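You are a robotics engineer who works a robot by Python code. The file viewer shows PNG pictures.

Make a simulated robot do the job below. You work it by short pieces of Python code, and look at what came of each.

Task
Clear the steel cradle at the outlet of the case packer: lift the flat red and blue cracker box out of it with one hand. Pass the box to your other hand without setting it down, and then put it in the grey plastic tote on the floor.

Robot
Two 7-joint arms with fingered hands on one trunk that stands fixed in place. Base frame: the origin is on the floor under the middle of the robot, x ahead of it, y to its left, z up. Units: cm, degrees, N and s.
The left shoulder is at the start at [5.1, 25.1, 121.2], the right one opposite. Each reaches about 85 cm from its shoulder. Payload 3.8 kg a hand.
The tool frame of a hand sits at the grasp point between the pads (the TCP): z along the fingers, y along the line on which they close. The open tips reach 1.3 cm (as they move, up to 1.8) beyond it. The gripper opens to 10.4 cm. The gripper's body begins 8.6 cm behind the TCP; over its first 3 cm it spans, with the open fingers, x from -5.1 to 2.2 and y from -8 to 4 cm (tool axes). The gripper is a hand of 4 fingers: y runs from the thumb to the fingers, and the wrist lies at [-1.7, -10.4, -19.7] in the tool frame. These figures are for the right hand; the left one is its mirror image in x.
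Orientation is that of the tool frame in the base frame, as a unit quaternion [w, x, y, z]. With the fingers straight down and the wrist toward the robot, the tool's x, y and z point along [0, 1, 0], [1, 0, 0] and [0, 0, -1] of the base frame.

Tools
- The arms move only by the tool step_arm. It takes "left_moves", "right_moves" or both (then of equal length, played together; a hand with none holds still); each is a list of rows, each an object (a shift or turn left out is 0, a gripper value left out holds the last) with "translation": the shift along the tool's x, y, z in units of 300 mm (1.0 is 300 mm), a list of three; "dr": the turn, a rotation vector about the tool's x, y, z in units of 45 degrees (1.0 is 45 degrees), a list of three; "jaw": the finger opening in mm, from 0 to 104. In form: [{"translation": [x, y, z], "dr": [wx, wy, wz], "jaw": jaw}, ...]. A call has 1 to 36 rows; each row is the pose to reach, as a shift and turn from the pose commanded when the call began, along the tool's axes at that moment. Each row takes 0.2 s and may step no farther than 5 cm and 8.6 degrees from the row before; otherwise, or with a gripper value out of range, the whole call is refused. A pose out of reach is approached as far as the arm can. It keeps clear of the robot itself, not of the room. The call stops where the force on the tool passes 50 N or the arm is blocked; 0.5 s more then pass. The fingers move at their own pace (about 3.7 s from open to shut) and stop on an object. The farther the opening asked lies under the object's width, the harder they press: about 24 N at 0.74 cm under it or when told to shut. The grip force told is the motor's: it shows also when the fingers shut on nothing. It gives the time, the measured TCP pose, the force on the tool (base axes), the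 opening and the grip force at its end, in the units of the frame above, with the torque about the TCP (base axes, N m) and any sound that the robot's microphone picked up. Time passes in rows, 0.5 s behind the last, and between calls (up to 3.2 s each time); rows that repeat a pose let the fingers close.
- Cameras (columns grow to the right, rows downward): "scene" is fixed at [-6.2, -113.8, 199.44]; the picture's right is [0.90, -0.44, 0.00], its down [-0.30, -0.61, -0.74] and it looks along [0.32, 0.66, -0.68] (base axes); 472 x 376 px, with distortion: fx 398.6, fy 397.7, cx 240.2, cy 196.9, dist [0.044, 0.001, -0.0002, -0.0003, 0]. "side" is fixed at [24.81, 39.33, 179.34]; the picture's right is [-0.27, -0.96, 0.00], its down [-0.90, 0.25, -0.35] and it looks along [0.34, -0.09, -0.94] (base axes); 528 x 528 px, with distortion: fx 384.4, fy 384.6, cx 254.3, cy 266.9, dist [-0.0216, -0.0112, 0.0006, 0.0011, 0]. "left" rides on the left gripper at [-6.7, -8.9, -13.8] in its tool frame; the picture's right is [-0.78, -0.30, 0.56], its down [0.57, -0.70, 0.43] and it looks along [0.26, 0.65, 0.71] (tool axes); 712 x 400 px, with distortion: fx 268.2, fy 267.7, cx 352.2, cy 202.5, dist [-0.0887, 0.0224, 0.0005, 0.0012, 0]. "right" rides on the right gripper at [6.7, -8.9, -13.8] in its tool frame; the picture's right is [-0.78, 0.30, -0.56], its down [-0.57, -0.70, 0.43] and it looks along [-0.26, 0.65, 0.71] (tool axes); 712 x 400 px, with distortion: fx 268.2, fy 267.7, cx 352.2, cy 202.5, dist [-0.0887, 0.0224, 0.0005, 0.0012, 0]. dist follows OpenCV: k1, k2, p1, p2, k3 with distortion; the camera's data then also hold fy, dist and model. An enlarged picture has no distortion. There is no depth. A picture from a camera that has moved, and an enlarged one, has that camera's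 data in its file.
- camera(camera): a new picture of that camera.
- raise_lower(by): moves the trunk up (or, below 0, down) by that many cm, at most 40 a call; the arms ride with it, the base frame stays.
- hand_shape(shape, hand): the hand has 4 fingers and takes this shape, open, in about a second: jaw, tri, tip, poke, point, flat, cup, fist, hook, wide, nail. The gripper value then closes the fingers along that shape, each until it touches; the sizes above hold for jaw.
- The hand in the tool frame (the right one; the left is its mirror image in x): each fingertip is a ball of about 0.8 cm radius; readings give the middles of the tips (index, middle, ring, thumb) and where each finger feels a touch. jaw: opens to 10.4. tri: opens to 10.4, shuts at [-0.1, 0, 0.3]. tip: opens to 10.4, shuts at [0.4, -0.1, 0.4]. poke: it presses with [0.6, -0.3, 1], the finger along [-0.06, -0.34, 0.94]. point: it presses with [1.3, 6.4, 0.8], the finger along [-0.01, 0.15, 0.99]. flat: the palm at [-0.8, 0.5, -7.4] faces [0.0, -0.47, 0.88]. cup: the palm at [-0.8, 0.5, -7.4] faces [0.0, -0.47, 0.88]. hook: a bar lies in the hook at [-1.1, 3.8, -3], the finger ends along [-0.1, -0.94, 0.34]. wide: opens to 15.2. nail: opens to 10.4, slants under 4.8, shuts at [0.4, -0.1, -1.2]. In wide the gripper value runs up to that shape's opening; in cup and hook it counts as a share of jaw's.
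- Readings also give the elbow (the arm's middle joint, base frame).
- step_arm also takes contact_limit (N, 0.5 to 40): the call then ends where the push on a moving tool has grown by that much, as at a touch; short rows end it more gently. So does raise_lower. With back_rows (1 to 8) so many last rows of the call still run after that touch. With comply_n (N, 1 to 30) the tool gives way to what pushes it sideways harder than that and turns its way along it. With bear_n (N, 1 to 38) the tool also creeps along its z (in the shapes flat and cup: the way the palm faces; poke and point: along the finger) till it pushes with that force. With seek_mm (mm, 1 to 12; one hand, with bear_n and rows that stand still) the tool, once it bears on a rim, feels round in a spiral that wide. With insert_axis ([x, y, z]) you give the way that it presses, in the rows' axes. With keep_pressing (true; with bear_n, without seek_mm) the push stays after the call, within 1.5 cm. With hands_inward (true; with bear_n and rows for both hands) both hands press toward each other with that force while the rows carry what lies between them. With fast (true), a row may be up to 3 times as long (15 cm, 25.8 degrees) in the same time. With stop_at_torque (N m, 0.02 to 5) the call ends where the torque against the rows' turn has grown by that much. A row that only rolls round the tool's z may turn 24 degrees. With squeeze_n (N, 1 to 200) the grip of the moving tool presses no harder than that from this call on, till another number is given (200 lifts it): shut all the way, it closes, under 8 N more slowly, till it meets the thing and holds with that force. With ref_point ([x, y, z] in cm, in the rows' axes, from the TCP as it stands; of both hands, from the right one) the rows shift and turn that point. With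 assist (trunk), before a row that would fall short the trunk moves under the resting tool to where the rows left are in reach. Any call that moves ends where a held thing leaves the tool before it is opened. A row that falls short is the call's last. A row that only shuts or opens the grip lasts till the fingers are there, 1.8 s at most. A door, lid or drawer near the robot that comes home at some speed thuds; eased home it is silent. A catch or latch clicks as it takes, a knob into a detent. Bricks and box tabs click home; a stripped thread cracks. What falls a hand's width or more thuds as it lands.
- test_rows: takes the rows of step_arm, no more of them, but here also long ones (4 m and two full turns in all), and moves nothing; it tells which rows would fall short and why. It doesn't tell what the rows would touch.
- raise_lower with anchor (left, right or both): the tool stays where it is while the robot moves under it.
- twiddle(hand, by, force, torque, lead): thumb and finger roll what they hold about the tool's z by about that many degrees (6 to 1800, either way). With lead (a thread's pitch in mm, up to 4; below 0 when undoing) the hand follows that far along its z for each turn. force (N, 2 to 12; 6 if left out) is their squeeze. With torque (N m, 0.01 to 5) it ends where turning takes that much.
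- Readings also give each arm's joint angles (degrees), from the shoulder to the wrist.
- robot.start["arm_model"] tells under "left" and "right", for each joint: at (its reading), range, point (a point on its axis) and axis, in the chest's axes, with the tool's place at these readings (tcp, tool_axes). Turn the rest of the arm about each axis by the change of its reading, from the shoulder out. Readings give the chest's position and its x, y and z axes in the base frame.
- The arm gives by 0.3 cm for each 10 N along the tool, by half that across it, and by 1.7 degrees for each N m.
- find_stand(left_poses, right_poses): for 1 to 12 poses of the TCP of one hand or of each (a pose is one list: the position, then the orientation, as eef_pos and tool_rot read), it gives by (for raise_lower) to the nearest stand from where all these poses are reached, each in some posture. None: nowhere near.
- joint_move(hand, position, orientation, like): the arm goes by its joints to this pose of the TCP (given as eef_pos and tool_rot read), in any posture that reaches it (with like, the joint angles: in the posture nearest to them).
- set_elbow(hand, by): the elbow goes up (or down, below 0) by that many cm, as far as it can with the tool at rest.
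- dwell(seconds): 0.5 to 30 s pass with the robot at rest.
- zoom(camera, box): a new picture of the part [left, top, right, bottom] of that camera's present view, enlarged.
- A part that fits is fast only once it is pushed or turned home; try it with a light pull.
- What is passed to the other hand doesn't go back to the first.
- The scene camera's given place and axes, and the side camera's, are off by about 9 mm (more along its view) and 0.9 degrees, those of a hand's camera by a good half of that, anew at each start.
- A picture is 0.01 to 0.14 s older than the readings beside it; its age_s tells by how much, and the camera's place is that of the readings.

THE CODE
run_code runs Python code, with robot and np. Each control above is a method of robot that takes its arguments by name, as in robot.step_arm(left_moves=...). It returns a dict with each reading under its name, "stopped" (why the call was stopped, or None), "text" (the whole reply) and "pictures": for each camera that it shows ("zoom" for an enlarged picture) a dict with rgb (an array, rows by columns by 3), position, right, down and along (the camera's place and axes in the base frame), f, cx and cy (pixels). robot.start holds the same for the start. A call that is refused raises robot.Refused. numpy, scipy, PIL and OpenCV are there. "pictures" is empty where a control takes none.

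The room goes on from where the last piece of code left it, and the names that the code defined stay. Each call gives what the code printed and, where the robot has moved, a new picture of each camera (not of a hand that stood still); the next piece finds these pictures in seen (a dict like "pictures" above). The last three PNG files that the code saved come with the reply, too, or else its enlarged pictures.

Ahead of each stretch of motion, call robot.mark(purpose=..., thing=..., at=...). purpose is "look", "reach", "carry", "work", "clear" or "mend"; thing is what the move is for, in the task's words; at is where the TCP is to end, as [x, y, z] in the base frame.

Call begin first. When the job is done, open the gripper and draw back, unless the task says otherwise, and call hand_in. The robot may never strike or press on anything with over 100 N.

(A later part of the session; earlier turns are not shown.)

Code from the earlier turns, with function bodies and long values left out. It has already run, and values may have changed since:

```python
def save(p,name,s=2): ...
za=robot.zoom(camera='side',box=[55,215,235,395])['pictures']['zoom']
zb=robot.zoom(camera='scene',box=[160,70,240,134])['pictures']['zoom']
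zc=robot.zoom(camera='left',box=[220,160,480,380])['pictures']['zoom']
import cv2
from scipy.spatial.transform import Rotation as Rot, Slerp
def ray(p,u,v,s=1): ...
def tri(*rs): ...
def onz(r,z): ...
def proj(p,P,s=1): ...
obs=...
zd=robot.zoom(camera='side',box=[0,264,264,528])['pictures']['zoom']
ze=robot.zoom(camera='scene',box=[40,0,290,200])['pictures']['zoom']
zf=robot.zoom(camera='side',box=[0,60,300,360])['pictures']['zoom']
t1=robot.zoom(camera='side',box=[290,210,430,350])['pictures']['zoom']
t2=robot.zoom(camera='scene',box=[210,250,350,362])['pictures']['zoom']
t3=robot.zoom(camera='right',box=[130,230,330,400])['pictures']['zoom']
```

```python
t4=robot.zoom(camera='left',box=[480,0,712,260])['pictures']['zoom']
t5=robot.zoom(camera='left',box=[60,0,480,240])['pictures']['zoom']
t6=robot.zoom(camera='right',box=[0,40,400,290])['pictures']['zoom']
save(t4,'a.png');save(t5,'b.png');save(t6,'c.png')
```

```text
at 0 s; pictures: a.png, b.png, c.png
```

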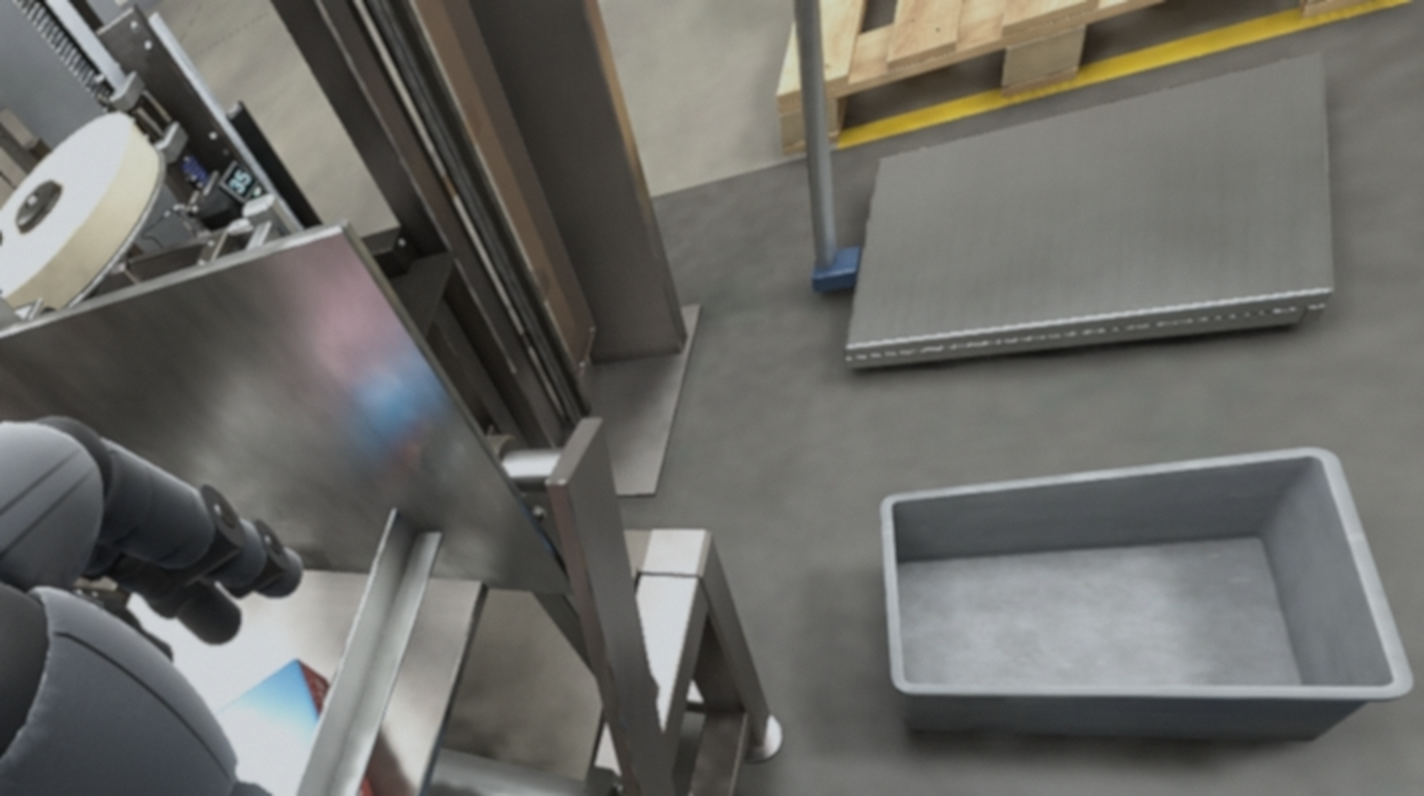

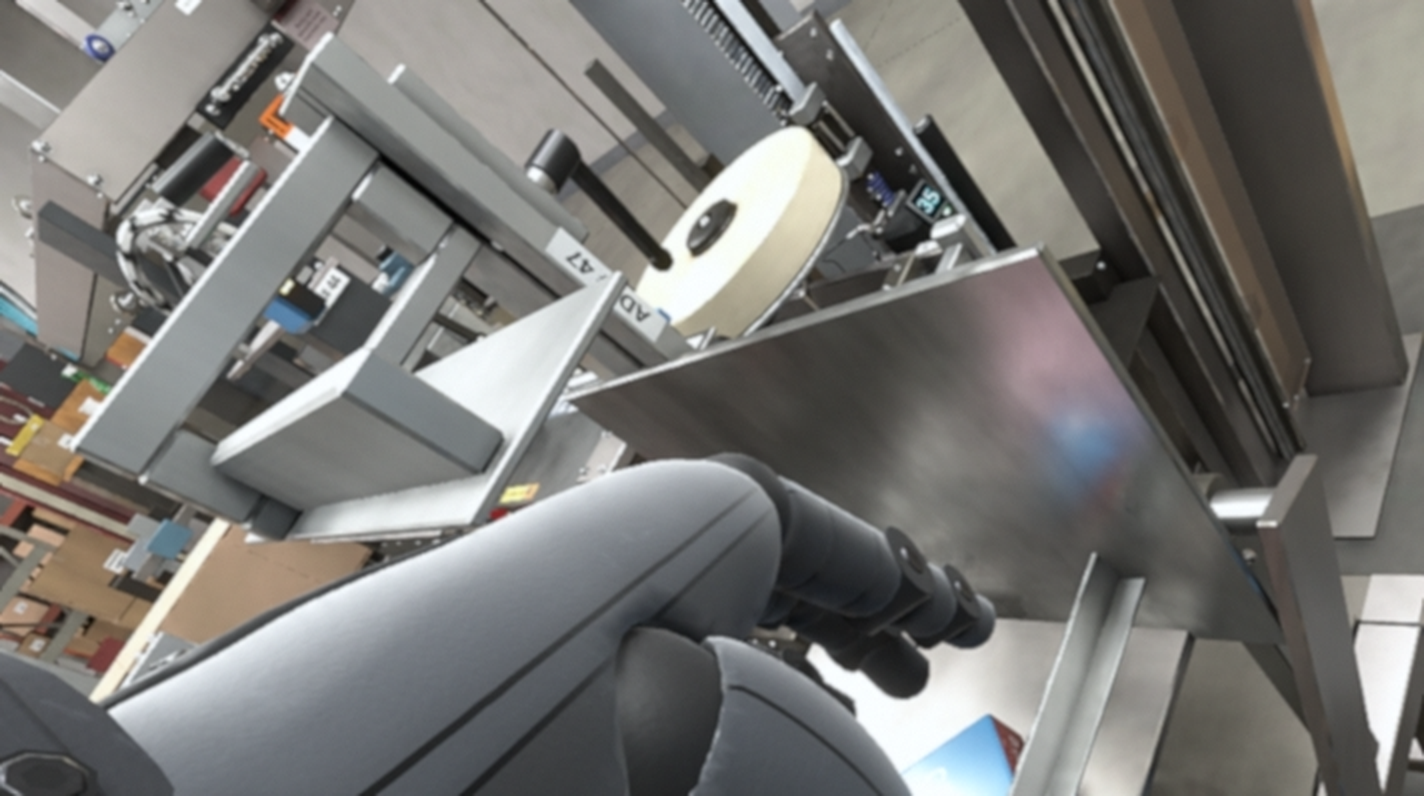

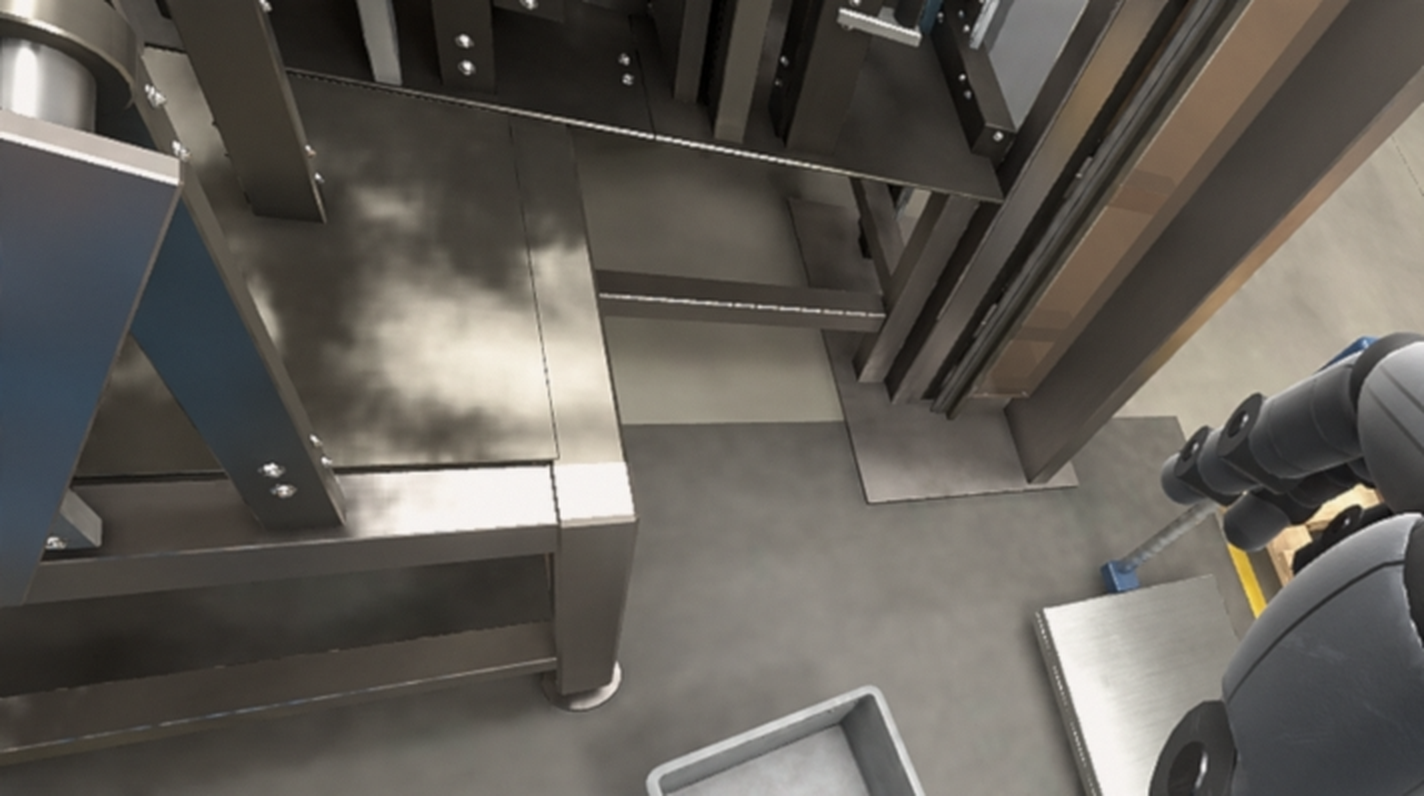

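```python
from scipy.optimize import least_squares
for p,n in [(za,'side'),(zd,'side'),(zf,'side'),(t1,'side'),(zb,'scene'),(ze,'scene'),(t2,'scene'),(zc,'left'),(t4,'left'),(t5,'left'),(t3,'right'),(t6,'right')]: p['cam']=n; p['s']=2
ze['s']=3
obs.update({
'T1':[(t1,288,221),(t2,676,185),(t3,848,136),(t4,890,501)],
'T2':[(t1,892,418),(t2,647,618),(t3,999,503),(t4,1324,455)],
'T3':[(t1,787,848),(t2,257,553),(t3,690,716),(t4,1400,688)],
'T4':[(t1,150,623),(t2,331,134),(t3,526,260),(t4,899,687)],
'Tf2':[(t1,779,518),(t3,930,505),(t4,1260,538)],
'Tf1':[(t2,637,311),(t3,800,186)],
'S1':[(t3,1096,17),(t4,848,346)],'S2':[(t6,1213,575),(t4,881,158)],
'cb1':[(t6,869,502),(t4,655,493),(zf,950,507)],'cb2':[(t6,1078,486),(t4,700,306)],
'wall':[(t4,343,226),(zf,901,523),(zb,745,135)],
'topR':[(zf,720,530),(t5,620,273)],'topL':[(zf,629,661),(t5,477,523),(ze,860,287)],
'pFL':[(zb,425,178),(zc,351,487),(zd,186,117)],
'brk':[(zf,966,606),(t4,592,420)],
'brk2':[(zf,930,656),(t4,556,482)],
})
obs.pop('Ab',None)
def Rq(q): return Rot.from_quat([q[1],q[2],q[3],q[0]])
def qR(R): q=R.as_quat(); return [float(q[3]),float(q[0]),float(q[1]),float(q[2])]
S=robot.start
cams=['side','scene','left','right']
def adj(p,c):
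    q=dict(p); R=Rot.from_rotvec(np.radians(c[3:6]))
    q['position']=p['position']+c[:3]
    for k in('right','down','along'): q[k]=R.apply(p[k])
    return q
names=list(obs)
P0=np.array([tri(*[ray(p,a,b,p['s']) for p,a,b in obs[k]])[0] for k in names])
RL=Rq(S['left_tool_rot']); known=[(zb,52,172,np.array(S['left_eef_pos'])+RL.apply(S['left_fingertips'][3])),(zb,382,124,np.array(S['left_eef_pos'])+RL.apply(S['left_fingertips'][0]))]
def res(x,verbose=False):
    C=dict(zip(cams,x[:24].reshape(4,6))); P=dict(zip(names,x[24:].reshape(-1,3))); r=[]
    for k in names:
        for p,a,b in obs[k]:
            e=(proj(adj(p,C[p['cam']]),P[k],p['s'])-[a,b]); r+=list(e/3)
            if verbose: print(k,p['cam'],e,end='; ')
    for p,a,b,X in known:
        e=proj(adj(p,C[p['cam']]),X,p['s'])-[a,b]; r+=list(e/6)
        if verbose: print('known',e)
    for c in cams:
        s=0.6 if c in('side','scene') else 0.33
        r+=list(C[c]/s)
    for g in (['A','B','C','D'],['pNL','pFL','pNR','Db'],['T1','T2','T3','T4'],['railtop','railtopW'],['railfl','railflW'],['topL','topR'],['S1','S2']):
        if W or g[0] in('T1','S1'):
            z=np.array([P[k][2] for k in g]); r+=list((z-z.mean())/0.1)
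    r+=[(P['cb1'][2]-1)/0.7,(P['cb2'][2]-1)/.7,(P['Tf1'][2]-.5)/.5,(P['Tf2'][2]-.5)/.5]
    return np.array(r)
for W in (0,1):
    o=least_squares(res,np.r_[np.zeros(24),P0.ravel()],loss='soft_l1')
    print('cost',o.cost); print(o.x[:24].reshape(4,6))
    P=dict(zip(names,o.x[24:].reshape(-1,3))); CC=dict(zip(cams,o.x[:24].reshape(4,6)))
    for k in names: print(k,P[k])
res(o.x,True);
```

```text
cost 9.949598930135213
[[-0.18  0.04  0.35 -0.09  0.02 -0.23]
 [ 0.05 -0.05 -0.66 -0.54 -0.54 -0.13]
 [ 0.09  0.15  0.11  0.02 -0.03  0.07]
 [-0.2   0.02  0.17  0.01  0.38  0.12]]
A [50.17 72.76 96.3 ]
B [62.89 72.35 96.31]
C [62.21 46.78 96.29]
D [49.49 47.15 96.22]
Db [49.54 47.03 92.58]
pNL [39.08 56.48 92.32]
pFL [63.63 81.08 92.38]
pNR [61.92 34.26 91.99]
railtop [ 47.75  50.51 101.3 ]
railfl [46.48 49.2  98.65]
railtopW [ 62.69  35.53 101.53]
railflW [61.5  34.27 98.82]
T1 [ 87.74 -14.5   17.36]
T2 [ 65.3  -45.03  17.37]
T3 [ 42.76 -28.5   17.37]
T4 [65.27  2.2  17.35]
Tf2 [ 65.1  -43.9    0.49]
Tf1 [ 86.47 -14.81   0.52]
S1 [120.05 -33.68   8.74]
S2 [151.31 -64.67   8.74]
cb1 [123.01   2.96   0.99]
cb2 [155.77 -29.58   0.96]
wall [ 57.59  29.87 119.31]
topR [ 54.92  38.95 127.75]
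topL [ 49.84  44.23 127.58]
brk [61.36 24.12 99.16]
brk2 [ 57.61  27.87 101.2 ]
cost 11.086288866391822
[[-0.13  0.01  0.36 -0.07  0.07 -0.23]
 [ 0.07 -0.05 -0.69 -0.52 -0.5  -0.14]
 [ 0.09  0.14  0.11  0.04  0.    0.06]
 [-0.2   0.03  0.16  0.02  0.42  0.12]]
A [50.15 72.76 96.3 ]
B [62.88 72.35 96.3 ]
C [62.18 46.77 96.3 ]
D [49.44 47.1  96.29]
Db [49.55 47.07 92.47]
pNL [39.05 56.43 92.42]
pFL [63.59 81.04 92.43]
pNR [61.66 34.26 92.43]
railtop [ 47.73  50.49 101.34]
railfl [46.46 49.19 98.68]
railtopW [ 62.78  35.53 101.35]
railflW [61.55 34.26 98.68]
T1 [ 87.64 -14.47  17.34]
T2 [ 65.21 -44.99  17.36]
T3 [ 42.68 -28.47  17.35]
T4 [65.18  2.23 17.34]
Tf2 [ 64.99 -43.85   0.48]
Tf1 [ 86.36 -14.78   0.52]
S1 [119.93 -33.65   8.7 ]
S2 [151.16 -64.61   8.7 ]
cb1 [122.88   2.99   0.99]
cb2 [155.59 -29.52   0.96]
wall [ 57.58  29.86 119.3 ]
topR [ 54.97  38.94 127.7 ]
topL [ 49.82  44.2  127.6 ]
brk [61.35 24.12 99.13]
brk2 [ 57.6   27.86 101.17]
A side [-0.22  1.25]; A scene [ 1.16 -0.62]; A left [ 0.83 -0.22]; B side [-0.13  0.16]; B scene [0.22 0.26]; C side [ 0.18 -0.15]; C left [-0.18  0.26]; D scene [-1.12 -0.  ]; D left [-0.18 -1.24]; Db side [-1.15 -2.53]; Db scene [-0.22  1.66]; Db left [0.96 2.02]; pNL side [ 0.92 -0.14]; pNL scene [ 0.21 -0.71]; pNL left [-0.74  0.5 ]; pFL scene [-1.04 -0.8 ]; pFL left [ 1.7  -1.69]; pFL side [-0.55  0.27]; pNR side [1.52 0.16]; pNR left [-2.09  0.25]; railtop side [0.26 0.97]; railtop scene [ 0.99 -0.77]; railfl side [0.11 0.17]; railfl scene [ 0.16 -0.25]; railtopW side [ 0.08 -0.77]; railtopW left [0.38 1.08]; railflW side [ 0.22 -0.59]; railflW left [0.08 0.86]; T1 side [ 0.61 -2.31]; T1 scene [-2.77  0.71]; T1 right [-0.52 -1.09]; T1 left [0.43 0.48]; T2 side [-0.12  1.33]; T2 scene [-0.49  0.69]; T2 right [2.11 0.48]; T2 left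 [-2.44 -0.81]; T3 side [-1.11 -0.23]; T3 scene [ 2.37 -0.22]; T3 right [0.1  2.11]; T3 left [0.2  0.97]; T4 side [-0.55  0.95]; T4 scene [ 2.07 -1.43]; T4 right [-0.47 -0.29]; T4 left [ 4.16 -0.66]; Tf2 side [1.25 0.21]; Tf2 right [-0.77  0.06]; Tf2 left [-1.51 -0.44]; Tf1 scene [0.02 0.08]; Tf1 right [-0.07 -0.07]; S1 right [ 0.17 -0.64]; S1 left [0.66 0.54]; S2 right [-0.03  0.02]; S2 left [-0.01 -0.03]; cb1 right [ 0.02 -0.18]; cb1 left [-0.05 -0.01]; cb1 side [0.14 0.12]; cb2 right [-0.43 -0.89]; cb2 left [ 0.76 -0.17]; wall left [-0.47 -1.17]; wall side [-0.96  1.54]; wall scene [0.23 0.76]; topR side [ 0.58 -1.1 ]; topR left [0.5 1.2]; topL side [-0.21 -0.01]; topL left [-1.22 -1.06]; topL scene [-1.25  5.37]; brk side [-0.22  0.05]; brk left [ 0.13 -0.1 ]; brk2 side [-1.23  0.43]; brk2 left [ 0.64 -0.65]; known [ 0.83 -2.34]
known [-2.99 -0.19]
at 0 s; pictures: none, as the robot has not moved
```

```python
def Rax(y,z):
    z=np.array(z,float);z/=np.linalg.norm(z);y=np.array(y,float);y-=z*(y@z);y/=np.linalg.norm(y)
    return Rot.from_matrix(np.c_[np.cross(y,z),y,z])
Rdown=Rax([1,0,0],[0,0,-1])
r=robot.find_stand(left_poses=[[56.2,60,94]+qR(Rdown)]);print(r)
for pos in ([65,-21,25],[65,-21,15],[65,-21,8],[65,-21,3],[60,-20,3],[56,-20,3],[56,-20,10]):
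    r=robot.find_stand(right_poses=[pos+qR(Rdown)]);print(pos,r['text'])
```

```text
{'stopped': None, 'text': 'by: -20.0', 'by': -20.0, 'pictures': {}}
[65, -21, 25] by: None
[65, -21, 15] by: None
[65, -21, 8] by: None
[65, -21, 3] by: None
[60, -20, 3] by: None
[56, -20, 3] by: None
[56, -20, 10] by: None
at 0 s; pictures: scene, side
```

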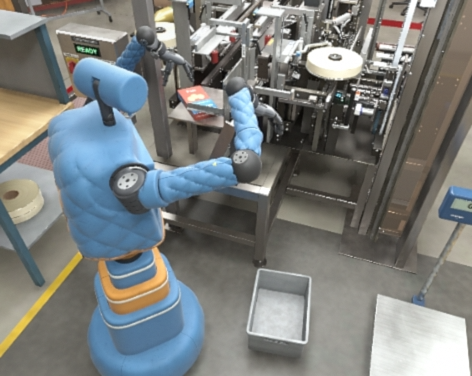

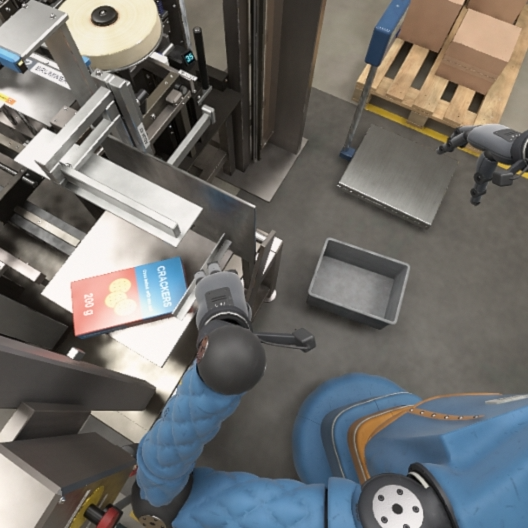

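```python
AM=S['arm_model']
def fk(h,q):
    m=AM[h]; R=np.eye(3); t=np.zeros(3); pts=[]
    for i in range(7):
        p=np.array(m['point'][i]); a=np.array(m['axis'][i])
        pts.append(R@p+t)
        Ri=Rot.from_rotvec(a/np.linalg.norm(a)*np.radians(q[i]-m['at'][i])).as_matrix()
        t=t+R@(p-Ri@p); R=R@Ri
    return R@np.array(m['tcp'])+t, R@np.array(m['tool_axes']).T, np.array(pts)
for h in AM:
    p=np.array(AM[h]['point']); print(h,np.linalg.norm(p[3]-p[1]),np.linalg.norm(p[5]-p[3]),np.linalg.norm(np.array(AM[h]['tcp'])-p[5]))
    q=list(AM[h]['at']);q[3]=2; pp=fk(h,q)[2]; print(np.linalg.norm(pp[5]-pp[1]))
import time
t=time.time()
for x in (20,40,50,58,65,80):
    for z in (20,25,30,35,40,45,50,60,70):
        r=robot.find_stand(right_poses=[[x,-22,z]+qR(Rdown)])
        if r['by'] is not None: print(x,z,r['by']); break
print(time.time()-t)
```

```text
left 32.37096384107214 29.90074915449444 22.319666216142213
62.08395025603345
right 32.38018838734575 29.905394162257753 22.317977058864454
62.09691278518567
20 40 -20.0
40 20 -30.0
50 20 -30.0
58 25 -30.0
65 30 -30.0
80 45 -30.0
2.0544075965881348
at 0 s; pictures: scene, side
```

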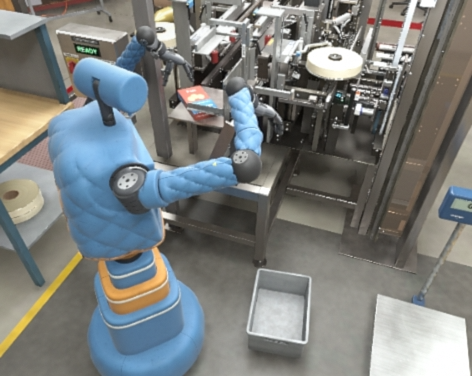

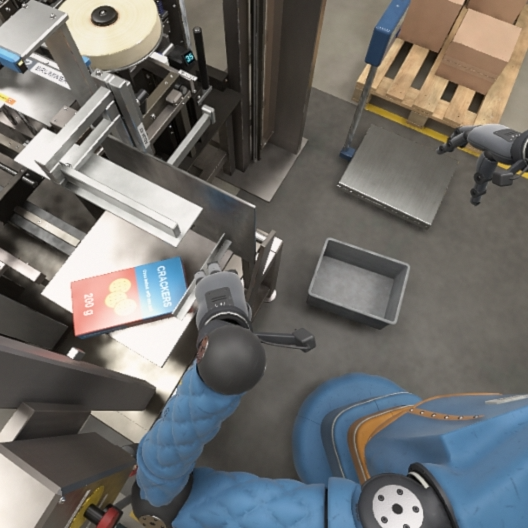

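```python
bd=[]
for x,y in ((35,-25),(45,-25),(55,-25),(65,-25),(75,-25),(85,-25),(55,-45),(55,-5),(55,-60),(55,10)):
    lo,hi=0,70
    while hi-lo>0.2:
        z=(lo+hi)/2
        r=robot.find_stand(right_poses=[[x,y,z]+qR(Rdown)])
        if r['by'] is None: lo=z
        else: hi=z; b=r['by']
    print(x,y,round(hi,1),b); bd.append(np.array([x,y,hi])+Rdown.apply([-1.7,-10.4,-19.7]))
bd=np.array(bd)
o2=least_squares(lambda p:np.linalg.norm(bd-p[:3],axis=1)-p[3],[10,-25,90,62]);print(o2.x,o2.fun)
cur={'left':(np.array(S['left_eef_pos']),Rq(S['left_tool_rot'])),'right':(np.array(S['right_eef_pos']),Rq(S['right_tool_rot']))}
def row(base,p,R,jaw=None):
    p0,R0=base
    d={'translation':[float(a) for a in R0.inv().apply(np.array(p)-p0)/30],'dr':[float(a) for a in np.degrees((R0.inv()*R).as_rotvec())/45]}
    if jaw is not None: d['jaw']=float(jaw)
    return d
for pos in ([58,-22,25],[58,-22,20],[58,-22,16],[58,-22,10],[58,-22,4]):
    print(pos,robot.test_rows(right_moves=[row(cur['right'],pos,Rdown)])['text'])
print(robot.test_rows(left_moves=[row(cur['left'],[56,60,106],Rdown),row(cur['left'],[56,60,94],Rdown)]))
```

```text
35 -25 12.4 -30.0
45 -25 14.6 -30.0
55 -25 18.9 -30.0
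65 -25 25.7 -30.0
75 -25 36.5 -30.0
85 -25 59.9 -30.0
55 -45 23.7 -30.0
55 -5 22.3 -30.0
55 -60 33.9 -30.0
55 10 31.0 -30.0
[ 16.66 -25.11  90.55  59.  ] [-0.03  0.04  0.04 -0.   -0.   -0.01 -0.05 -0.02  0.03  0.01]
[58, -22, 25] right hand would fall short: row 1 (row 1: the arm is stretched; short by 30.1 cm and 0.0 degrees; the last pose is in reach with the trunk moved by -30.0 cm; with assist the robot looks for a place from which the rows are in reach)
right fingertips at the last pose, as now bent (base frame): [[63.9, -20.9, 24.8], [64.0, -23.2, 24.7], [63.9, -25.6, 25.1], [52.0, -22.1, 25.0]]
[58, -22, 20] right hand would fall short: row 1 (row 1: the arm is stretched; short by 35.1 cm and 0.0 degrees; the last pose is in reach with the trunk moved by -35.0 cm; with assist the robot looks for a place from which the rows are in reach)
right fingertips at the last pose, as now bent (base frame): [[63.9, -20.9, 19.8], [64.0, -23.2, 19.7], [63.9, -25.6, 20.1], [52.0, -22.1, 20.0]]
[58, -22, 16] right hand would fall short: row 1 (row 1: the arm is stretched; short by 39.1 cm and 0.0 degrees; the last pose is in reach with the trunk moved by -35.0 cm; with assist the robot looks for a place from which the rows are in reach)
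right fingertips at the last pose, as now bent (base frame): [[63.9, -20.8, 15.8], [64.0, -23.1, 15.7], [63.9, -25.5, 16.1], [52.0, -22.0, 16.0]]
[58, -22, 10] right hand would fall short: row 1 (row 1: the arm is stretched; short by 45.1 cm and 0.0 degrees; no clear posture reaches the last pose from here; with assist the robot looks for a place from which the rows are in reach)
right fingertips at the last pose, as now bent (base frame): [[63.9, -20.8, 9.8], [64.0, -23.1, 9.7], [63.9, -25.5, 10.1], [52.0, -22.0, 10.0]]
[58, -22, 4] right hand would fall short: row 1 (row 1: the arm is stretched; short by 51.0 cm and 0.0 degrees; no clear posture reaches the last pose from here; with assist the robot looks for a place from which the rows are in reach)
right fingertips at the last pose, as now bent (base frame): [[63.9, -20.8, 3.8], [64.0, -23.1, 3.7], [63.9, -25.5, 4.1], [52.0, -22.0, 4.0]]
{'stopped': None, 'text': 'every row is in reach\nleft fingertips at the last pose, as now bent (base frame): [[61.9, 58.7, 93.9], [62.0, 61.0, 93.8], [62.0, 63.4, 94.2], [50.0, 59.9, 94.1]]', 'every row is in reach': '', 'left fingertips at the last pose, as now bent (base frame)': [[61.9, 58.7, 93.9], [62.0, 61.0, 93.8], [62.0, 63.4, 94.2], [50.0, 59.9, 94.1]], 'pictures': {}}
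at 0 s; pictures: scene, side
```

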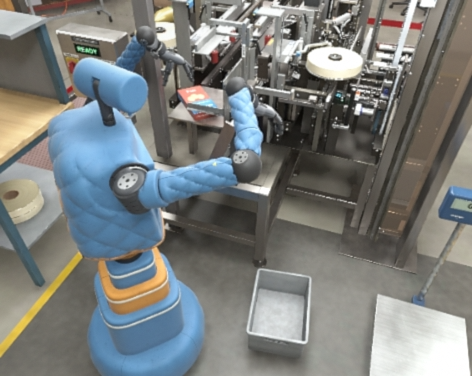

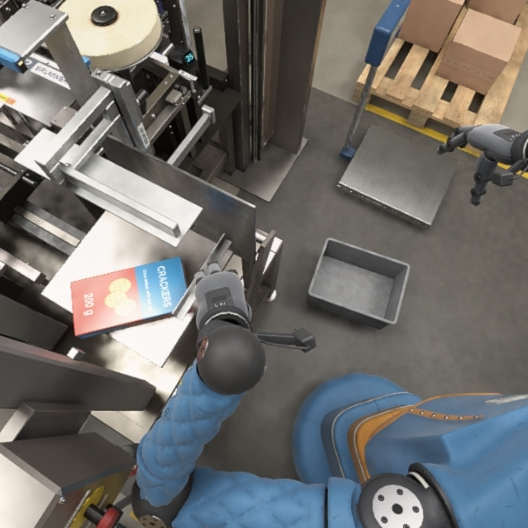

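```python
def ar(p,u,v): return ray(adj(p,CC[p['cam']]),u,v,p['s'])
print('post base near-right',tri(ar(zd,637,486),ar(ze,722,890),ar(zc,893,790)))
print('post base far-right',tri(ar(zd,592,455),ar(ze,743,868),ar(zc,848,751)))
print('post base near-left',tri(ar(zd,590,572),ar(ze,657,873)))
print('block top',tri(ar(za,108,805),ar(zc,180,765)), tri(ar(za,108,805),ar(ze,692,387)))
print('ctrl top near-right',tri(ar(zd,257,884),ar(ze,425,240)))
print('ctrl top far-right',tri(ar(zd,20,708),ar(ze,492,185)))
print('switch',tri(ar(zd,440,1010),ar(ze,180,375)))
print('frame corner',tri(ar(t6,635,518),ar(t4,710,531),ar(zf,996,643)))
bd=[]
for x,y in ((35,-25),(45,-25),(55,-25),(65,-25),(75,-25),(55,-45),(55,-5),(55,-60),(55,10)):
    lo,hi=0,50
    while hi-lo>0.2:
        z=(lo+hi)/2
        r=robot.test_rows(right_moves=[row(cur['right'],[x,y,z],Rdown)])['text']
        if 'the last pose is in reach with the trunk' not in r: lo=z
        else: hi=z; b=r.split('trunk moved by')[1][:7]
    print(x,y,round(hi,1),b); bd.append(np.array([x,y,hi])+Rdown.apply([-1.7,-10.4,-19.7]))
bd=np.array(bd)
o2=least_squares(lambda p:np.linalg.norm(bd-p[:3],axis=1)-p[3],[10,-25,90,62]);print(o2.x,o2.fun)
```

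```text
post base near-right (array([38.55, 65.57, 60.48]), array([0.12, 0.03, 0.14]))
post base far-right (array([41.8 , 68.38, 60.17]), array([0.17, 0.1 , 0.21]))
post base near-left (array([33.42, 69.85, 61.31]), array([0.08, 0.08]))
block top (array([ 42.85,  67.49, 111.24]), array([0.18, 0.18])) (array([ 42.48,  67.33, 111.69]), array([0.06, 0.06]))
ctrl top near-right (array([ 22.37,  63.49, 129.05]), array([0.17, 0.17]))
ctrl top far-right (array([ 29.16,  69.39, 130.11]), array([0.09, 0.09]))
switch (array([  9.48,  63.27, 120.59]), array([7.24, 7.24]))
frame corner (array([74.79, 14.74, 59.2 ]), array([0.19, 0.19, 0.12]))
35 -25 3.7  -35.0 
45 -25 5.5  -35.0 
55 -25 9.0  -35.0 
65 -25 14.6  -35.0 
75 -25 23.2  -35.0 
55 -45 13.3  -35.0 
55 -5 11.9  -35.0 
55 -60 22.3  -35.0 
55 10 20.1  -35.0 
[ 19.32 -25.24  84.94  61.73] [ 0.04 -0.02 -0.04 -0.03  0.05 -0.09  0.13  0.04 -0.08]
at 0 s; pictures: scene, side
```

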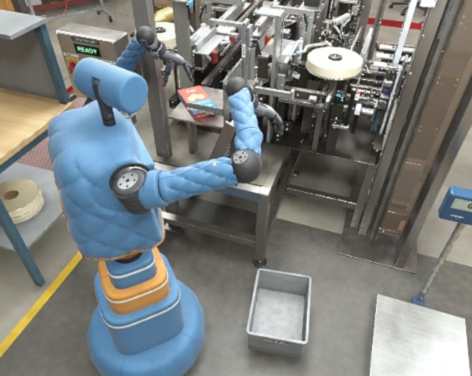

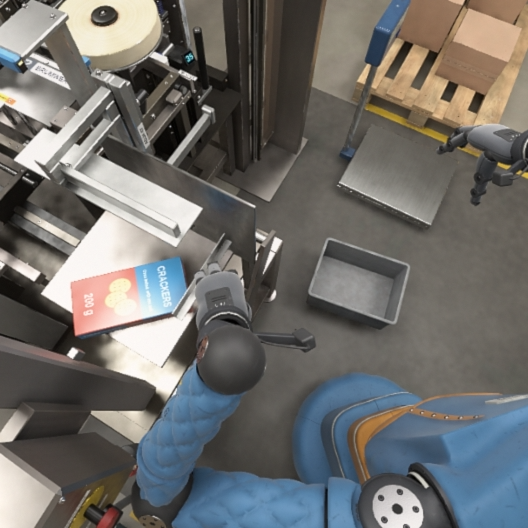

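```python
g1=robot.zoom(camera='side',box=[50,388,210,528])['pictures']['zoom'];g1['cam']='side';g1['s']=2
g2=robot.zoom(camera='scene',box=[50,20,180,124])['pictures']['zoom'];g2['cam']='scene';g2['s']=3
save(g1,'a.png');save(g2,'b.png',3)
def onplane(r,p0,n):
    o,d=r;n=np.array(n,float);return o+d*((np.array(p0)-o)@n)/(d@n)
pc=[22.4,63.5,129]
for nm,u,v,off in (('disc',365,965,0),('disc top',300,1050,0),('disc bot',420,872,0),('mush',450,1015,3.5),('black',470,975,1.5),('bottom corner',555,790,0)):
    print(nm,onplane(ar(zd,u,v),np.array(pc)-off*np.array([.707,.707,0]),[1,1,0]))
A_=adj(zd,CC['side'])
print(proj(A_,S['left_elbow'],2), zd['f']*2/((np.array(S['left_elbow'])-A_['position'])@A_['along']))
w=cur['left'][0]+cur['left'][1].apply([1.7,-10.4,-19.7]);print(w,proj(A_,w,2), zd['f']*2/((w-A_['position'])@A_['along']))
for z in (130,120,110,100,90): print(z,proj(A_,[22.4,63.5,z],2))
```

```text
disc [ 17.77  68.13 111.13]
disc top [ 15.84  70.06 112.99]
disc bot [ 20.44  65.46 111.47]
mush [ 14.78  66.17 108.36]
black [14.61 69.17 97.35]
bottom corner [21.2  64.7  94.94]
[672.4  918.13] 27.04654497530617
[ 30.04  40.12 138.78] [934.59 377.96] 37.18640206453437
130 [239.87 896.  ]
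120 [377.66 838.97]
110 [473.91 799.12]
100 [544.96 769.71]
90 [599.55 747.12]
at 0 s; pictures: a.png, b.png
```

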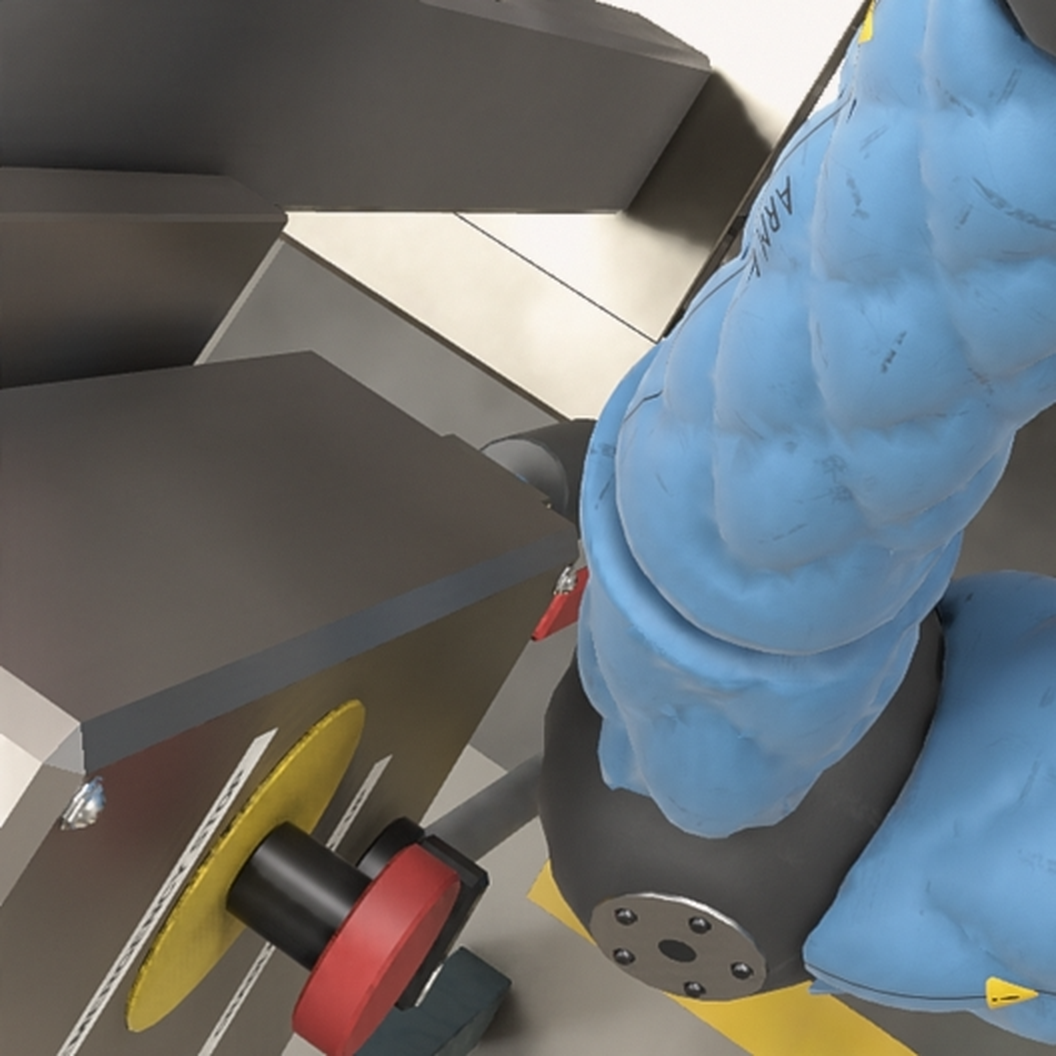

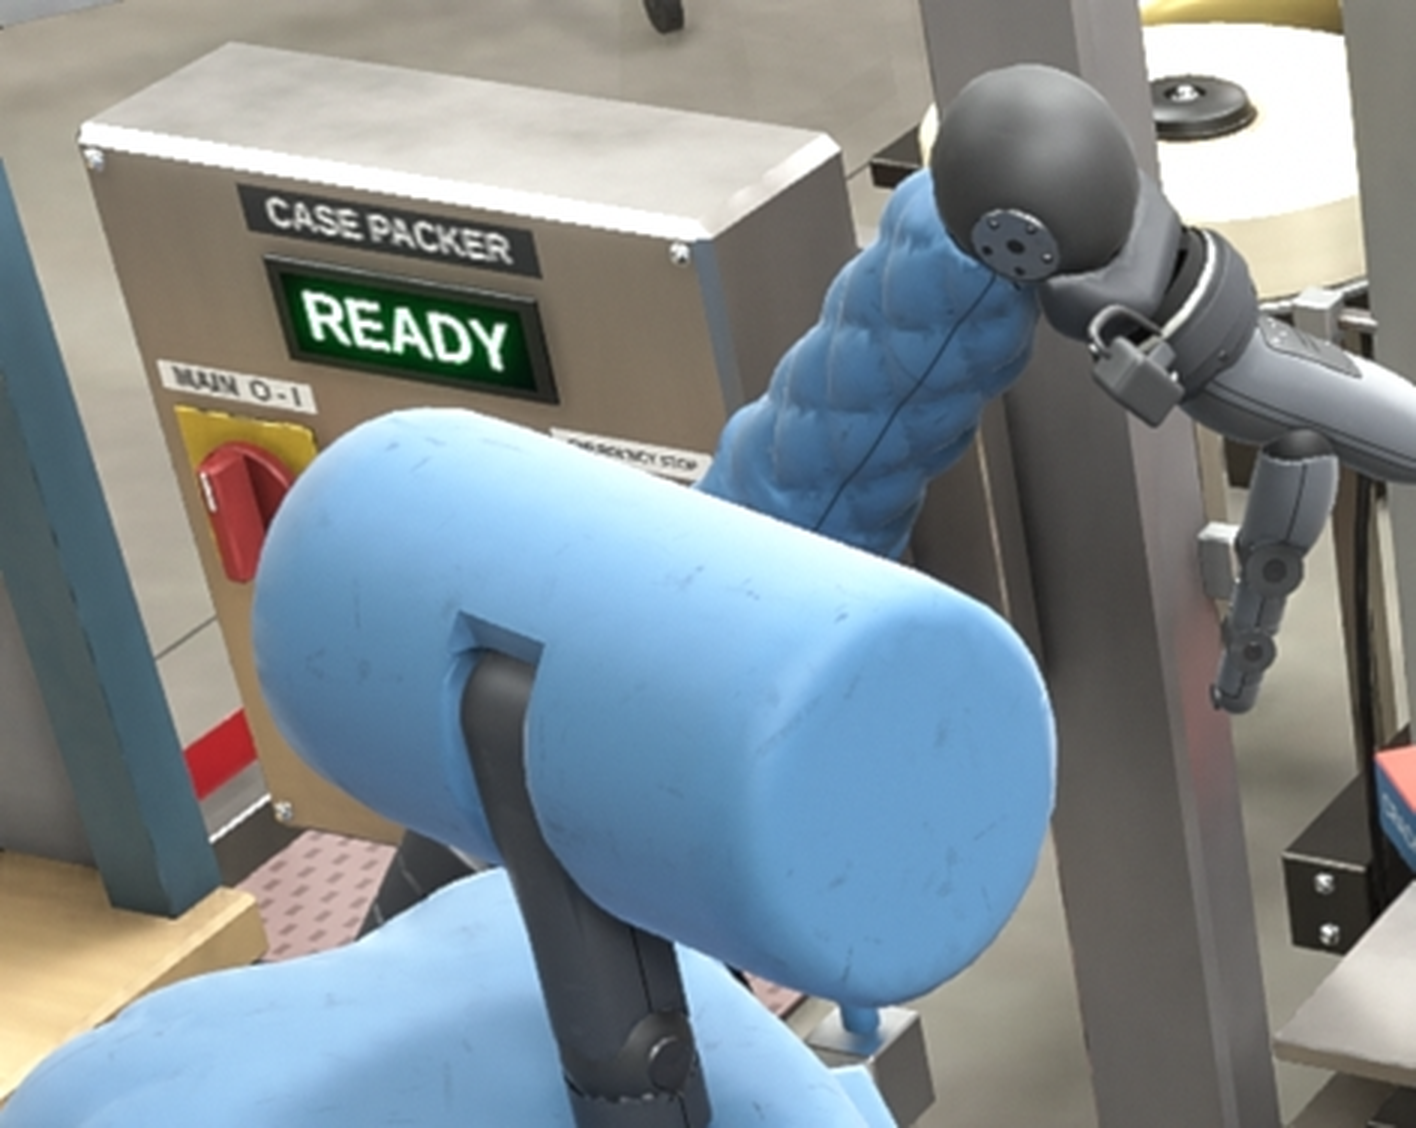

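```python
chest=(np.array(S['chest position']),np.array(S['chest axes']).T)
def rod(a,t):
    K=np.array([[0,-a[2],a[1]],[a[2],0,-a[0]],[-a[1],a[0],0]]);return np.eye(3)+np.sin(t)*K+(1-np.cos(t))*K@K
MM={h:(np.array(AM[h]['point']),np.array(AM[h]['axis'])/np.linalg.norm(AM[h]['axis'],axis=1)[:,None],np.array(AM[h]['at']),np.array(AM[h]['range'])) for h in AM}
def fkb(h,q,ch=None):
    ch=ch or chest
    p_,a_,at,_=MM[h]; R=ch[1].copy(); t=ch[0].copy(); pts=[];ax=[]
    for i in range(7):
        pts.append(R@p_[i]+t);ax.append(R@a_[i])
        Ri=rod(a_[i],np.radians(q[i]-at[i])); t=t+R@(p_[i]-Ri@p_[i]); R=R@Ri
    return R@np.array(AM[h]['tcp'])+t,R@np.array(AM[h]['tool_axes']).T,np.array(pts),np.array(ax)
def ik(h,q,p,R,ch=None,it=30,ns=0.05):
    q=np.array(q,float);rg=MM[h][3];Rm=R.as_matrix()
    for k in range(it):
        x,Rr,pts,ax=fkb(h,q,ch)
        e=np.r_[(p-x)/30,cv2.Rodrigues(Rm@Rr.T)[0].ravel()]
        if np.linalg.norm(e)<2e-3: break
        J=np.r_[np.cross(ax,x-pts).T/30,ax.T]
        Jp=J.T@np.linalg.inv(J@J.T+1e-3*np.eye(6))
        u=(q-rg.mean(1))/((rg[:,1]-rg[:,0])/2)
        dq=Jp@e+(np.eye(7)-Jp@J)@(-ns*u**5)
        dq*=min(1,0.3/np.abs(dq).max())
        q=np.clip(q+np.degrees(dq),rg[:,0],rg[:,1])
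    return q,np.linalg.norm(e),pts
def marg(h,q): rg=MM[h][3]; return np.minimum(q-rg[:,0],rg[:,1]-q).min()
# box frame: x=W, y=L, z=N
Lv=(P['A']+P['B']-P['C']-P['D']);Lv[2]=0;Lv/=np.linalg.norm(Lv)
Rb0=Rax(Lv,[0,0,1]); pb0=(P['A']+P['B']+P['C']+P['D'])/4-[0,0,1.92]
HB=np.array([6.37,12.82,1.92])
gL=(np.array([0,1.5,-0.7]),Rdown*Rot.from_euler('y',12,degrees=True))
def comp(a,b): return (a[0]+a[1].apply(b[0]),a[1]*b[1])
def inv(a): return (-a[1].inv().apply(a[0]),a[1].inv())
GL=comp((pb0,Rb0),gL);print(pb0,GL[0],GL[1].as_matrix())
qg,e,pts=ik('left',S['left_joint angles'],*GL);print(qg,e,pts[3],pts[5],GL[0]+GL[1].apply([-6.7,-8.9,-13.8]))
tt=np.radians(18)
var={1:(np.array([-3.4,-4.5,0]),Rax([0,0,1],[np.cos(tt),np.sin(tt),0])),
     4:(np.array([3.4,-5,0]),Rax([0,0,-1],[-np.cos(tt),np.sin(tt),0])),
     3:(np.array([3.4,-7,0]),Rax([0,0,1],[-np.cos(tt),np.sin(tt),0]))}
Rt=Rot.from_euler('z',-25,degrees=True)*Rdown
out={k:[] for k in var}
t=time.time()
for Rb in Rot.random(900,random_state=1):
    if np.degrees(Rb.magnitude())>130: continue
    for pb in ([50,5,115],[47,5,105]):
        B=(np.array(pb,float),Rb)
        ql,e,pl=ik('left',qg,*comp(B,gL))
        if e>5e-3 or marg('left',ql)<10: continue
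        for k in var:
            G=comp(B,var[k]); qr,e,pr=ik('right',S['right_joint angles'],*G)
            if e>5e-3 or marg('right',qr)<10: continue
            a=[np.degrees(x.magnitude()) for x in (Rb,G[1]*Rdown.inv(),G[1]*Rt.inv())]
            out[k].append((max(a[0],a[1])+a[2],np.array(a),pb,Rb,ql,qr,pl,pr))
    if time.time()-t>50: print('cut');break
for k in out:
    print('var',k,len(out[k]))
    for c in sorted(out[k],key=lambda c:c[0])[:5]: print(c[1].round(),c[2],'W',c[3].apply([1,0,0]),'N',c[3].apply([0,0,1]),c[4].round(),c[5].round(),'wr',c[6][5].round(),c[7][5].round())
```

```text
[56.16 59.74 94.38] [56.2  61.24 93.68] [[ 0.03  1.    0.01]
 [ 0.98 -0.03  0.21]
 [ 0.21  0.   -0.98]]
[ 37.73  58.44 -12.52  72.58  53.37 -64.64 -13.9 ] 0.00025415753484417603 [ 17.06  52.2  108.06] [ 45.69  59.08 113.25] [ 47.05  52.07 105.78]
var 1 18
[84. 69. 92.] [50, 5, 115] W [ 0.69 -0.23 -0.69] N [0.42 0.9  0.13] [  57.   14.  -17.   95.   81. -105.   83.] [ 114.   20.  -83.  106. -111.   67. -158.] wr [ 51.  24. 125.] [ 38.  -4. 137.]
[84. 69. 92.] [47, 5, 105] W [ 0.69 -0.23 -0.69] N [0.42 0.9  0.13] [  41.   16.  -17.  102.   76. -100.   76.] [ 107.   21.  -91.  119. -127.   66. -143.] wr [ 48.  24. 115.] [ 35.  -4. 127.]
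[80. 76. 99.] [47, 5, 105] W [ 0.71  0.02 -0.71] N [0.26 0.93 0.28] [  42.   16.  -19.  111.   66. -103.   90.] [ 102.   31.  -90.  121. -127.   49. -152.] wr [ 45.  22. 118.] [ 37. -10. 125.]
[99. 62. 85.] [47, 5, 105] W [ 0.49 -0.46 -0.74] N [ 0.56  0.81 -0.14] [  43.   13.  -16.   87.   90. -103.   69.] [ 110.   10.  -89.  101. -109.   78. -150.] wr [ 53.  25. 111.] [ 39.   2. 130.]
[98. 65. 86.] [50, 5, 115] W [ 0.58 -0.57 -0.58] N [ 0.61  0.78 -0.14] [  55.   12.  -14.   81.   95. -102.   65.] [ 121.    3.  -87.   90. -106.   86. -158.] wr [ 56.  25. 119.] [ 38.   6. 139.]
var 4 59
[82. 16. 14.] [50, 5, 115] W [0.21 0.27 0.94] N [-0.96  0.23  0.15] [ 12.  -4. -39. 126. -77. -45.  67.] [117.   8. -83.  86. -98. 102. -92.] wr [ 29.   6. 108.] [ 42.   1. 141.]
[72. 20. 28.] [50, 5, 115] W [0.33 0.18 0.93] N [-0.94  0.07  0.32] [ 29.   4. -53. 126. -67. -75.  55.] [ 113.   12.  -80.   80.  -91.   96. -104.] wr [ 29.   4. 112.] [ 47.  -3. 141.]
[72. 20. 28.] [47, 5, 105] W [0.33 0.18 0.93] N [-0.94  0.07  0.32] [  2.  -2. -44. 121. -91. -52.  71.] [104.  17. -84.  96. -98.  91. -93.] wr [ 26.   4. 102.] [ 44.  -3. 131.]
[60. 74. 57.] [47, 5, 105] W [ 0.64 -0.4   0.66] N [-0.32  0.63  0.7 ] [ 25.  28. -29. 133.  27. -52.  21.] [ 99.  18. -80.  89. -78.  99. -47.] wr [ 34.  21. 112.] [ 49.  -5. 130.]
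[94. 13. 38.] [50, 5, 115] W [-0.08  0.27  0.96] N [-0.98 -0.22 -0.02] [  23.   -7.  -50.  105. -108.  -74.   81.] [ 114.   17.  -80.   98. -105.   87. -111.] wr [ 33.  -3. 105.] [ 41.  -3. 139.]
var 3 19
[108.  66.  79.] [47, 5, 105] W [ 0.32 -0.92  0.22] N [0.91 0.37 0.21] [  56.    9.  -26.   58.  108. -104.  -14.] [  76.   43.  -71.  118. -108.   27. -111.] wr [ 60.  22. 108.] [ 42. -18. 119.]
[91. 81. 99.] [50, 5, 115] W [ 0.22 -0.9   0.37] N [0.49 0.43 0.76] [ 67.  17. -28.  80.  98. -91. -21.] [  86.   48.  -78.  122. -121.    5. -129.] wr [ 56.  23. 126.] [ 40. -20. 122.]
[107.  70.  85.] [50, 5, 115] W [ 0.59 -0.78  0.19] N [ 0.8   0.6  -0.01] [ 55.  10. -15.  70. 109. -93.  11.] [  86.   26.  -58.   84.  -66.   59. -143.] wr [ 59.  25. 114.] [ 54. -17. 131.]
[107.  70.  85.] [47, 5, 105] W [ 0.59 -0.78  0.19] N [ 0.8   0.6  -0.01] [ 43.  12. -18.  72. 109. -91.   1.] [  75.   31.  -63.   95.  -70.   50. -146.] wr [ 56.  25. 104.] [ 51. -17. 121.]
[121.  59.  72.] [50, 5, 115] W [ 0.54 -0.78  0.31] N [ 0.84  0.5  -0.21] [ 54.   5. -13.  61. 118. -96.   5.] [  94.   21.  -63.   79.  -73.   67. -129.] wr [ 60.  23. 109.] [ 53. -14. 135.]
at 0 s; pictures: none, as the robot has not moved
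```

```python
from scipy.interpolate import PchipInterpolator
def path(keys,n=None,vmax=3.6,wmax=7.0):
    ps=np.array([k[0] for k in keys],float); R0=keys[0][1]
    rv=np.array([(k[1]*R0.inv()).as_rotvec() for k in keys])
    d=np.maximum(np.linalg.norm(np.diff(ps,axis=0),axis=1)/vmax,np.degrees(np.linalg.norm(np.diff(rv,axis=0),axis=1))/wmax)
    s=np.r_[0,np.cumsum(np.maximum(d,1e-6))]
    f=PchipInterpolator(s,np.c_[ps,rv])
    n=n or int(np.ceil(s[-1]*1.1))+3
    w=np.minimum(1,np.minimum((np.arange(n)+0.7)/3,(n-np.arange(n)-0.3)/3)); u=np.cumsum(w)/w.sum()*s[-1]
    return [(v[:3],Rot.from_rotvec(v[3:])*R0) for v in f(u)]
def M(p): p=np.asarray(p,float); return np.stack([(p[...,0]+p[...,1])/2**.5,(p[...,1]-p[...,0])/2**.5,p[...,2]],-1)
s2=2**.5
OBS={'post':([104/s2,26.7/s2,60],[110.6/s2,37/s2,200]),'block':([108/s2,23.3/s2,106],[112/s2,27/s2,111.7]),
'ctrl':([85.5/s2,40.5/s2,94],[99/s2,80/s2,130]),'estop':([79.5/s2,47.5/s2,108],[86/s2,54/s2,114]),
'plate':([95.5/s2,-27.5/s2,91.4],[144.6/s2,17.4/s2,92.43]),'rail':([95.6/s2,-27.5/s2,98.4],[98.4/s2,2.8/s2,101.4]),
'wall':([87.4/s2,-28.8/s2,88],[150/s2,-27.3/s2,119.4]),'top':([93.9/s2,-16.1/s2,127.1],[160/s2,-5.6/s2,132]),
'brk':([84/s2,-38/s2,58],[92/s2,-15/s2,101.5]),'table':([88/s2,-60.5/s2,0],[200/s2,45/s2,60.5])}
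def dist(pts,r,ob):
    m=M(pts);lo,hi=map(np.array,ob); return (np.linalg.norm(np.maximum(0,np.maximum(lo-m,m-hi)),axis=-1)-r).min()
g=np.linspace(-1,1,13)
BOXP=np.array([[a,b,c] for a in g for b in g for c in(-1,0,1)])*HB
def handpts(h,half):
    p=[];r=[]
    for t in np.linspace(0,1,5):
        for x in(1.2,-1.1,-3.5): p.append([x,half*(1-t)+2.8*t,-0.6-8*t]);r.append(.8+.5*t)
        p.append([0,-half*(1-t)-4*t,-.6-8*t]);r.append(.8+.7*t)
    p+=[[-1.3,-2,-11],[-1.7,-6.5,-14.5],[6.9,-9.3,-14.5]];r+=[3.6,3.8,2.2]
    p=np.array(p,float)
    if h=='left':p[:,0]*=-1
    return p,np.array(r)
def check(h,tr,q,half=6,grip=None,ch=None,verbose=True):
    best={}
    for i,(p,R) in enumerate(tr):
        q,e,pts=ik(h,q,p,R,ch)
        hp,hr=handpts(h,half); t=np.linspace(0,1,12)[:,None]
        parts={'hand':(p+R.apply(hp),hr),'fore':(pts[3]*(1-t)+pts[5]*t,5.2-1.2*t[:,0]),'upper':(pts[1]*(1-t)+pts[3]*t,5.3)}
        if grip is not None:
            B=comp((p,R),inv(grip)); parts['box']=(B[0]+B[1].apply(BOXP),0)
        for a,(pp,rr) in parts.items():
            for o_,ob in OBS.items():
                d=dist(pp,rr,ob)
                if d<best.get((a,o_),(5,0))[0]: best[(a,o_)]=(round(float(d),1),i)
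        if verbose and (i%3==0 or i==len(tr)-1 or e>5e-3): print(i,p.round(1),q.round(),round(e,3),pts[3].round())
    print(best); return q
last=S
def go(left=None,right=None,lj=None,rj=None,**kw):
    global last
    a={}
    for h,tr,j in(('left',left,lj),('right',right,rj)):
        if tr is not None:
            js=j if hasattr(j,'__len__') else [j]*len(tr)
            a[h+'_moves']=[row(cur[h],p,R,jj) for (p,R),jj in zip(tr,js)]
    if kw.pop('test',False): print(robot.test_rows(**a)['text']); return
    last=robot.step_arm(**a,**kw)
    for h,tr in(('left',left),('right',right)):
        if tr is not None: cur[h]=tr[-1] if not last['stopped'] else meas(h)
    print(last['text']); return last
def meas(h): return (np.array(last[h+'_eef_pos']),Rq(last[h+'_tool_rot']))
gL=(np.array([0,1.8,-0.7]),Rdown*Rot.from_euler('y',11,degrees=True))
GL=comp((pb0,Rb0),gL)
pre=(GL[0]+[0,-0.4,6.0],GL[1])
mid=(np.array([49,52,110.]),Slerp([0,1],Rot.concatenate([cur['left'][1],GL[1]]))(0.75))
tr1=path([cur['left'],mid,pre])
q=check('left',tr1,S['left_joint angles'],8.5)
q=check('left',path([pre,GL]),q,8.5)
go(left=tr1,test=True)
```

```text
0 [ 40.7  39.  118.8] [  58.   69.   -7.  124.   78. -109.   36.] 0.001 [ 16.  55. 116.]
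3 [ 44.2  44.7 115.5] [ 47.  76.  -7. 117.  74. -96.  24.] 0.0 [ 13.  56. 117.]
6 [ 48.3  51.  110.8] [ 41.  76. -10. 105.  69. -85.  12.] 0.0 [ 12.  56. 116.]
9 [ 52.5  56.7 105.4] [ 42.  71. -15.  91.  63. -77.   0.] 0.0 [ 14.  55. 114.]
12 [ 55.9  60.8 100.2] [ 46.  64. -19.  76.  59. -70. -10.] 0.0 [ 17.  54. 112.]
13 [56.2 61.1 99.7] [ 47.  64. -19.  74.  59. -69. -12.] 0.001 [ 17.  53. 112.]
{('hand', 'top'): (2.9, 3), ('fore', 'ctrl'): (2.8, 10), ('fore', 'estop'): (3.0, 8), ('upper', 'ctrl'): (4.7, 0), ('upper', 'estop'): (2.9, 8), ('fore', 'post'): (3.1, 13)}
0 [56.2 61.2 99.1] [ 46.  63. -19.  74.  59. -69. -12.] 0.0 [ 17.  53. 111.]
3 [56.2 61.5 94.2] [ 41.  62. -20.  71.  59. -62. -12.] 0.001 [ 17.  53. 110.]
4 [56.2 61.5 93.7] [ 40.  62. -20.  71.  59. -61. -13.] 0.0 [ 17.  53. 110.]
{('fore', 'post'): (2.9, 4), ('fore', 'ctrl'): (3.4, 0), ('fore', 'estop'): (4.9, 0), ('upper', 'estop'): (4.8, 0), ('hand', 'plate'): (0.8, 4), ('fore', 'block'): (2.6, 4), ('hand', 'block'): (4.9, 4), ('hand', 'rail'): (3.4, 4)}
every row is in reach
left fingertips at the last pose, as now bent (base frame): [[62.0, 59.8, 99.4], [62.2, 62.1, 99.7], [62.2, 64.3, 100.6], [50.2, 61.3, 99.8]]
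at 0 s; pictures: scene, side
```

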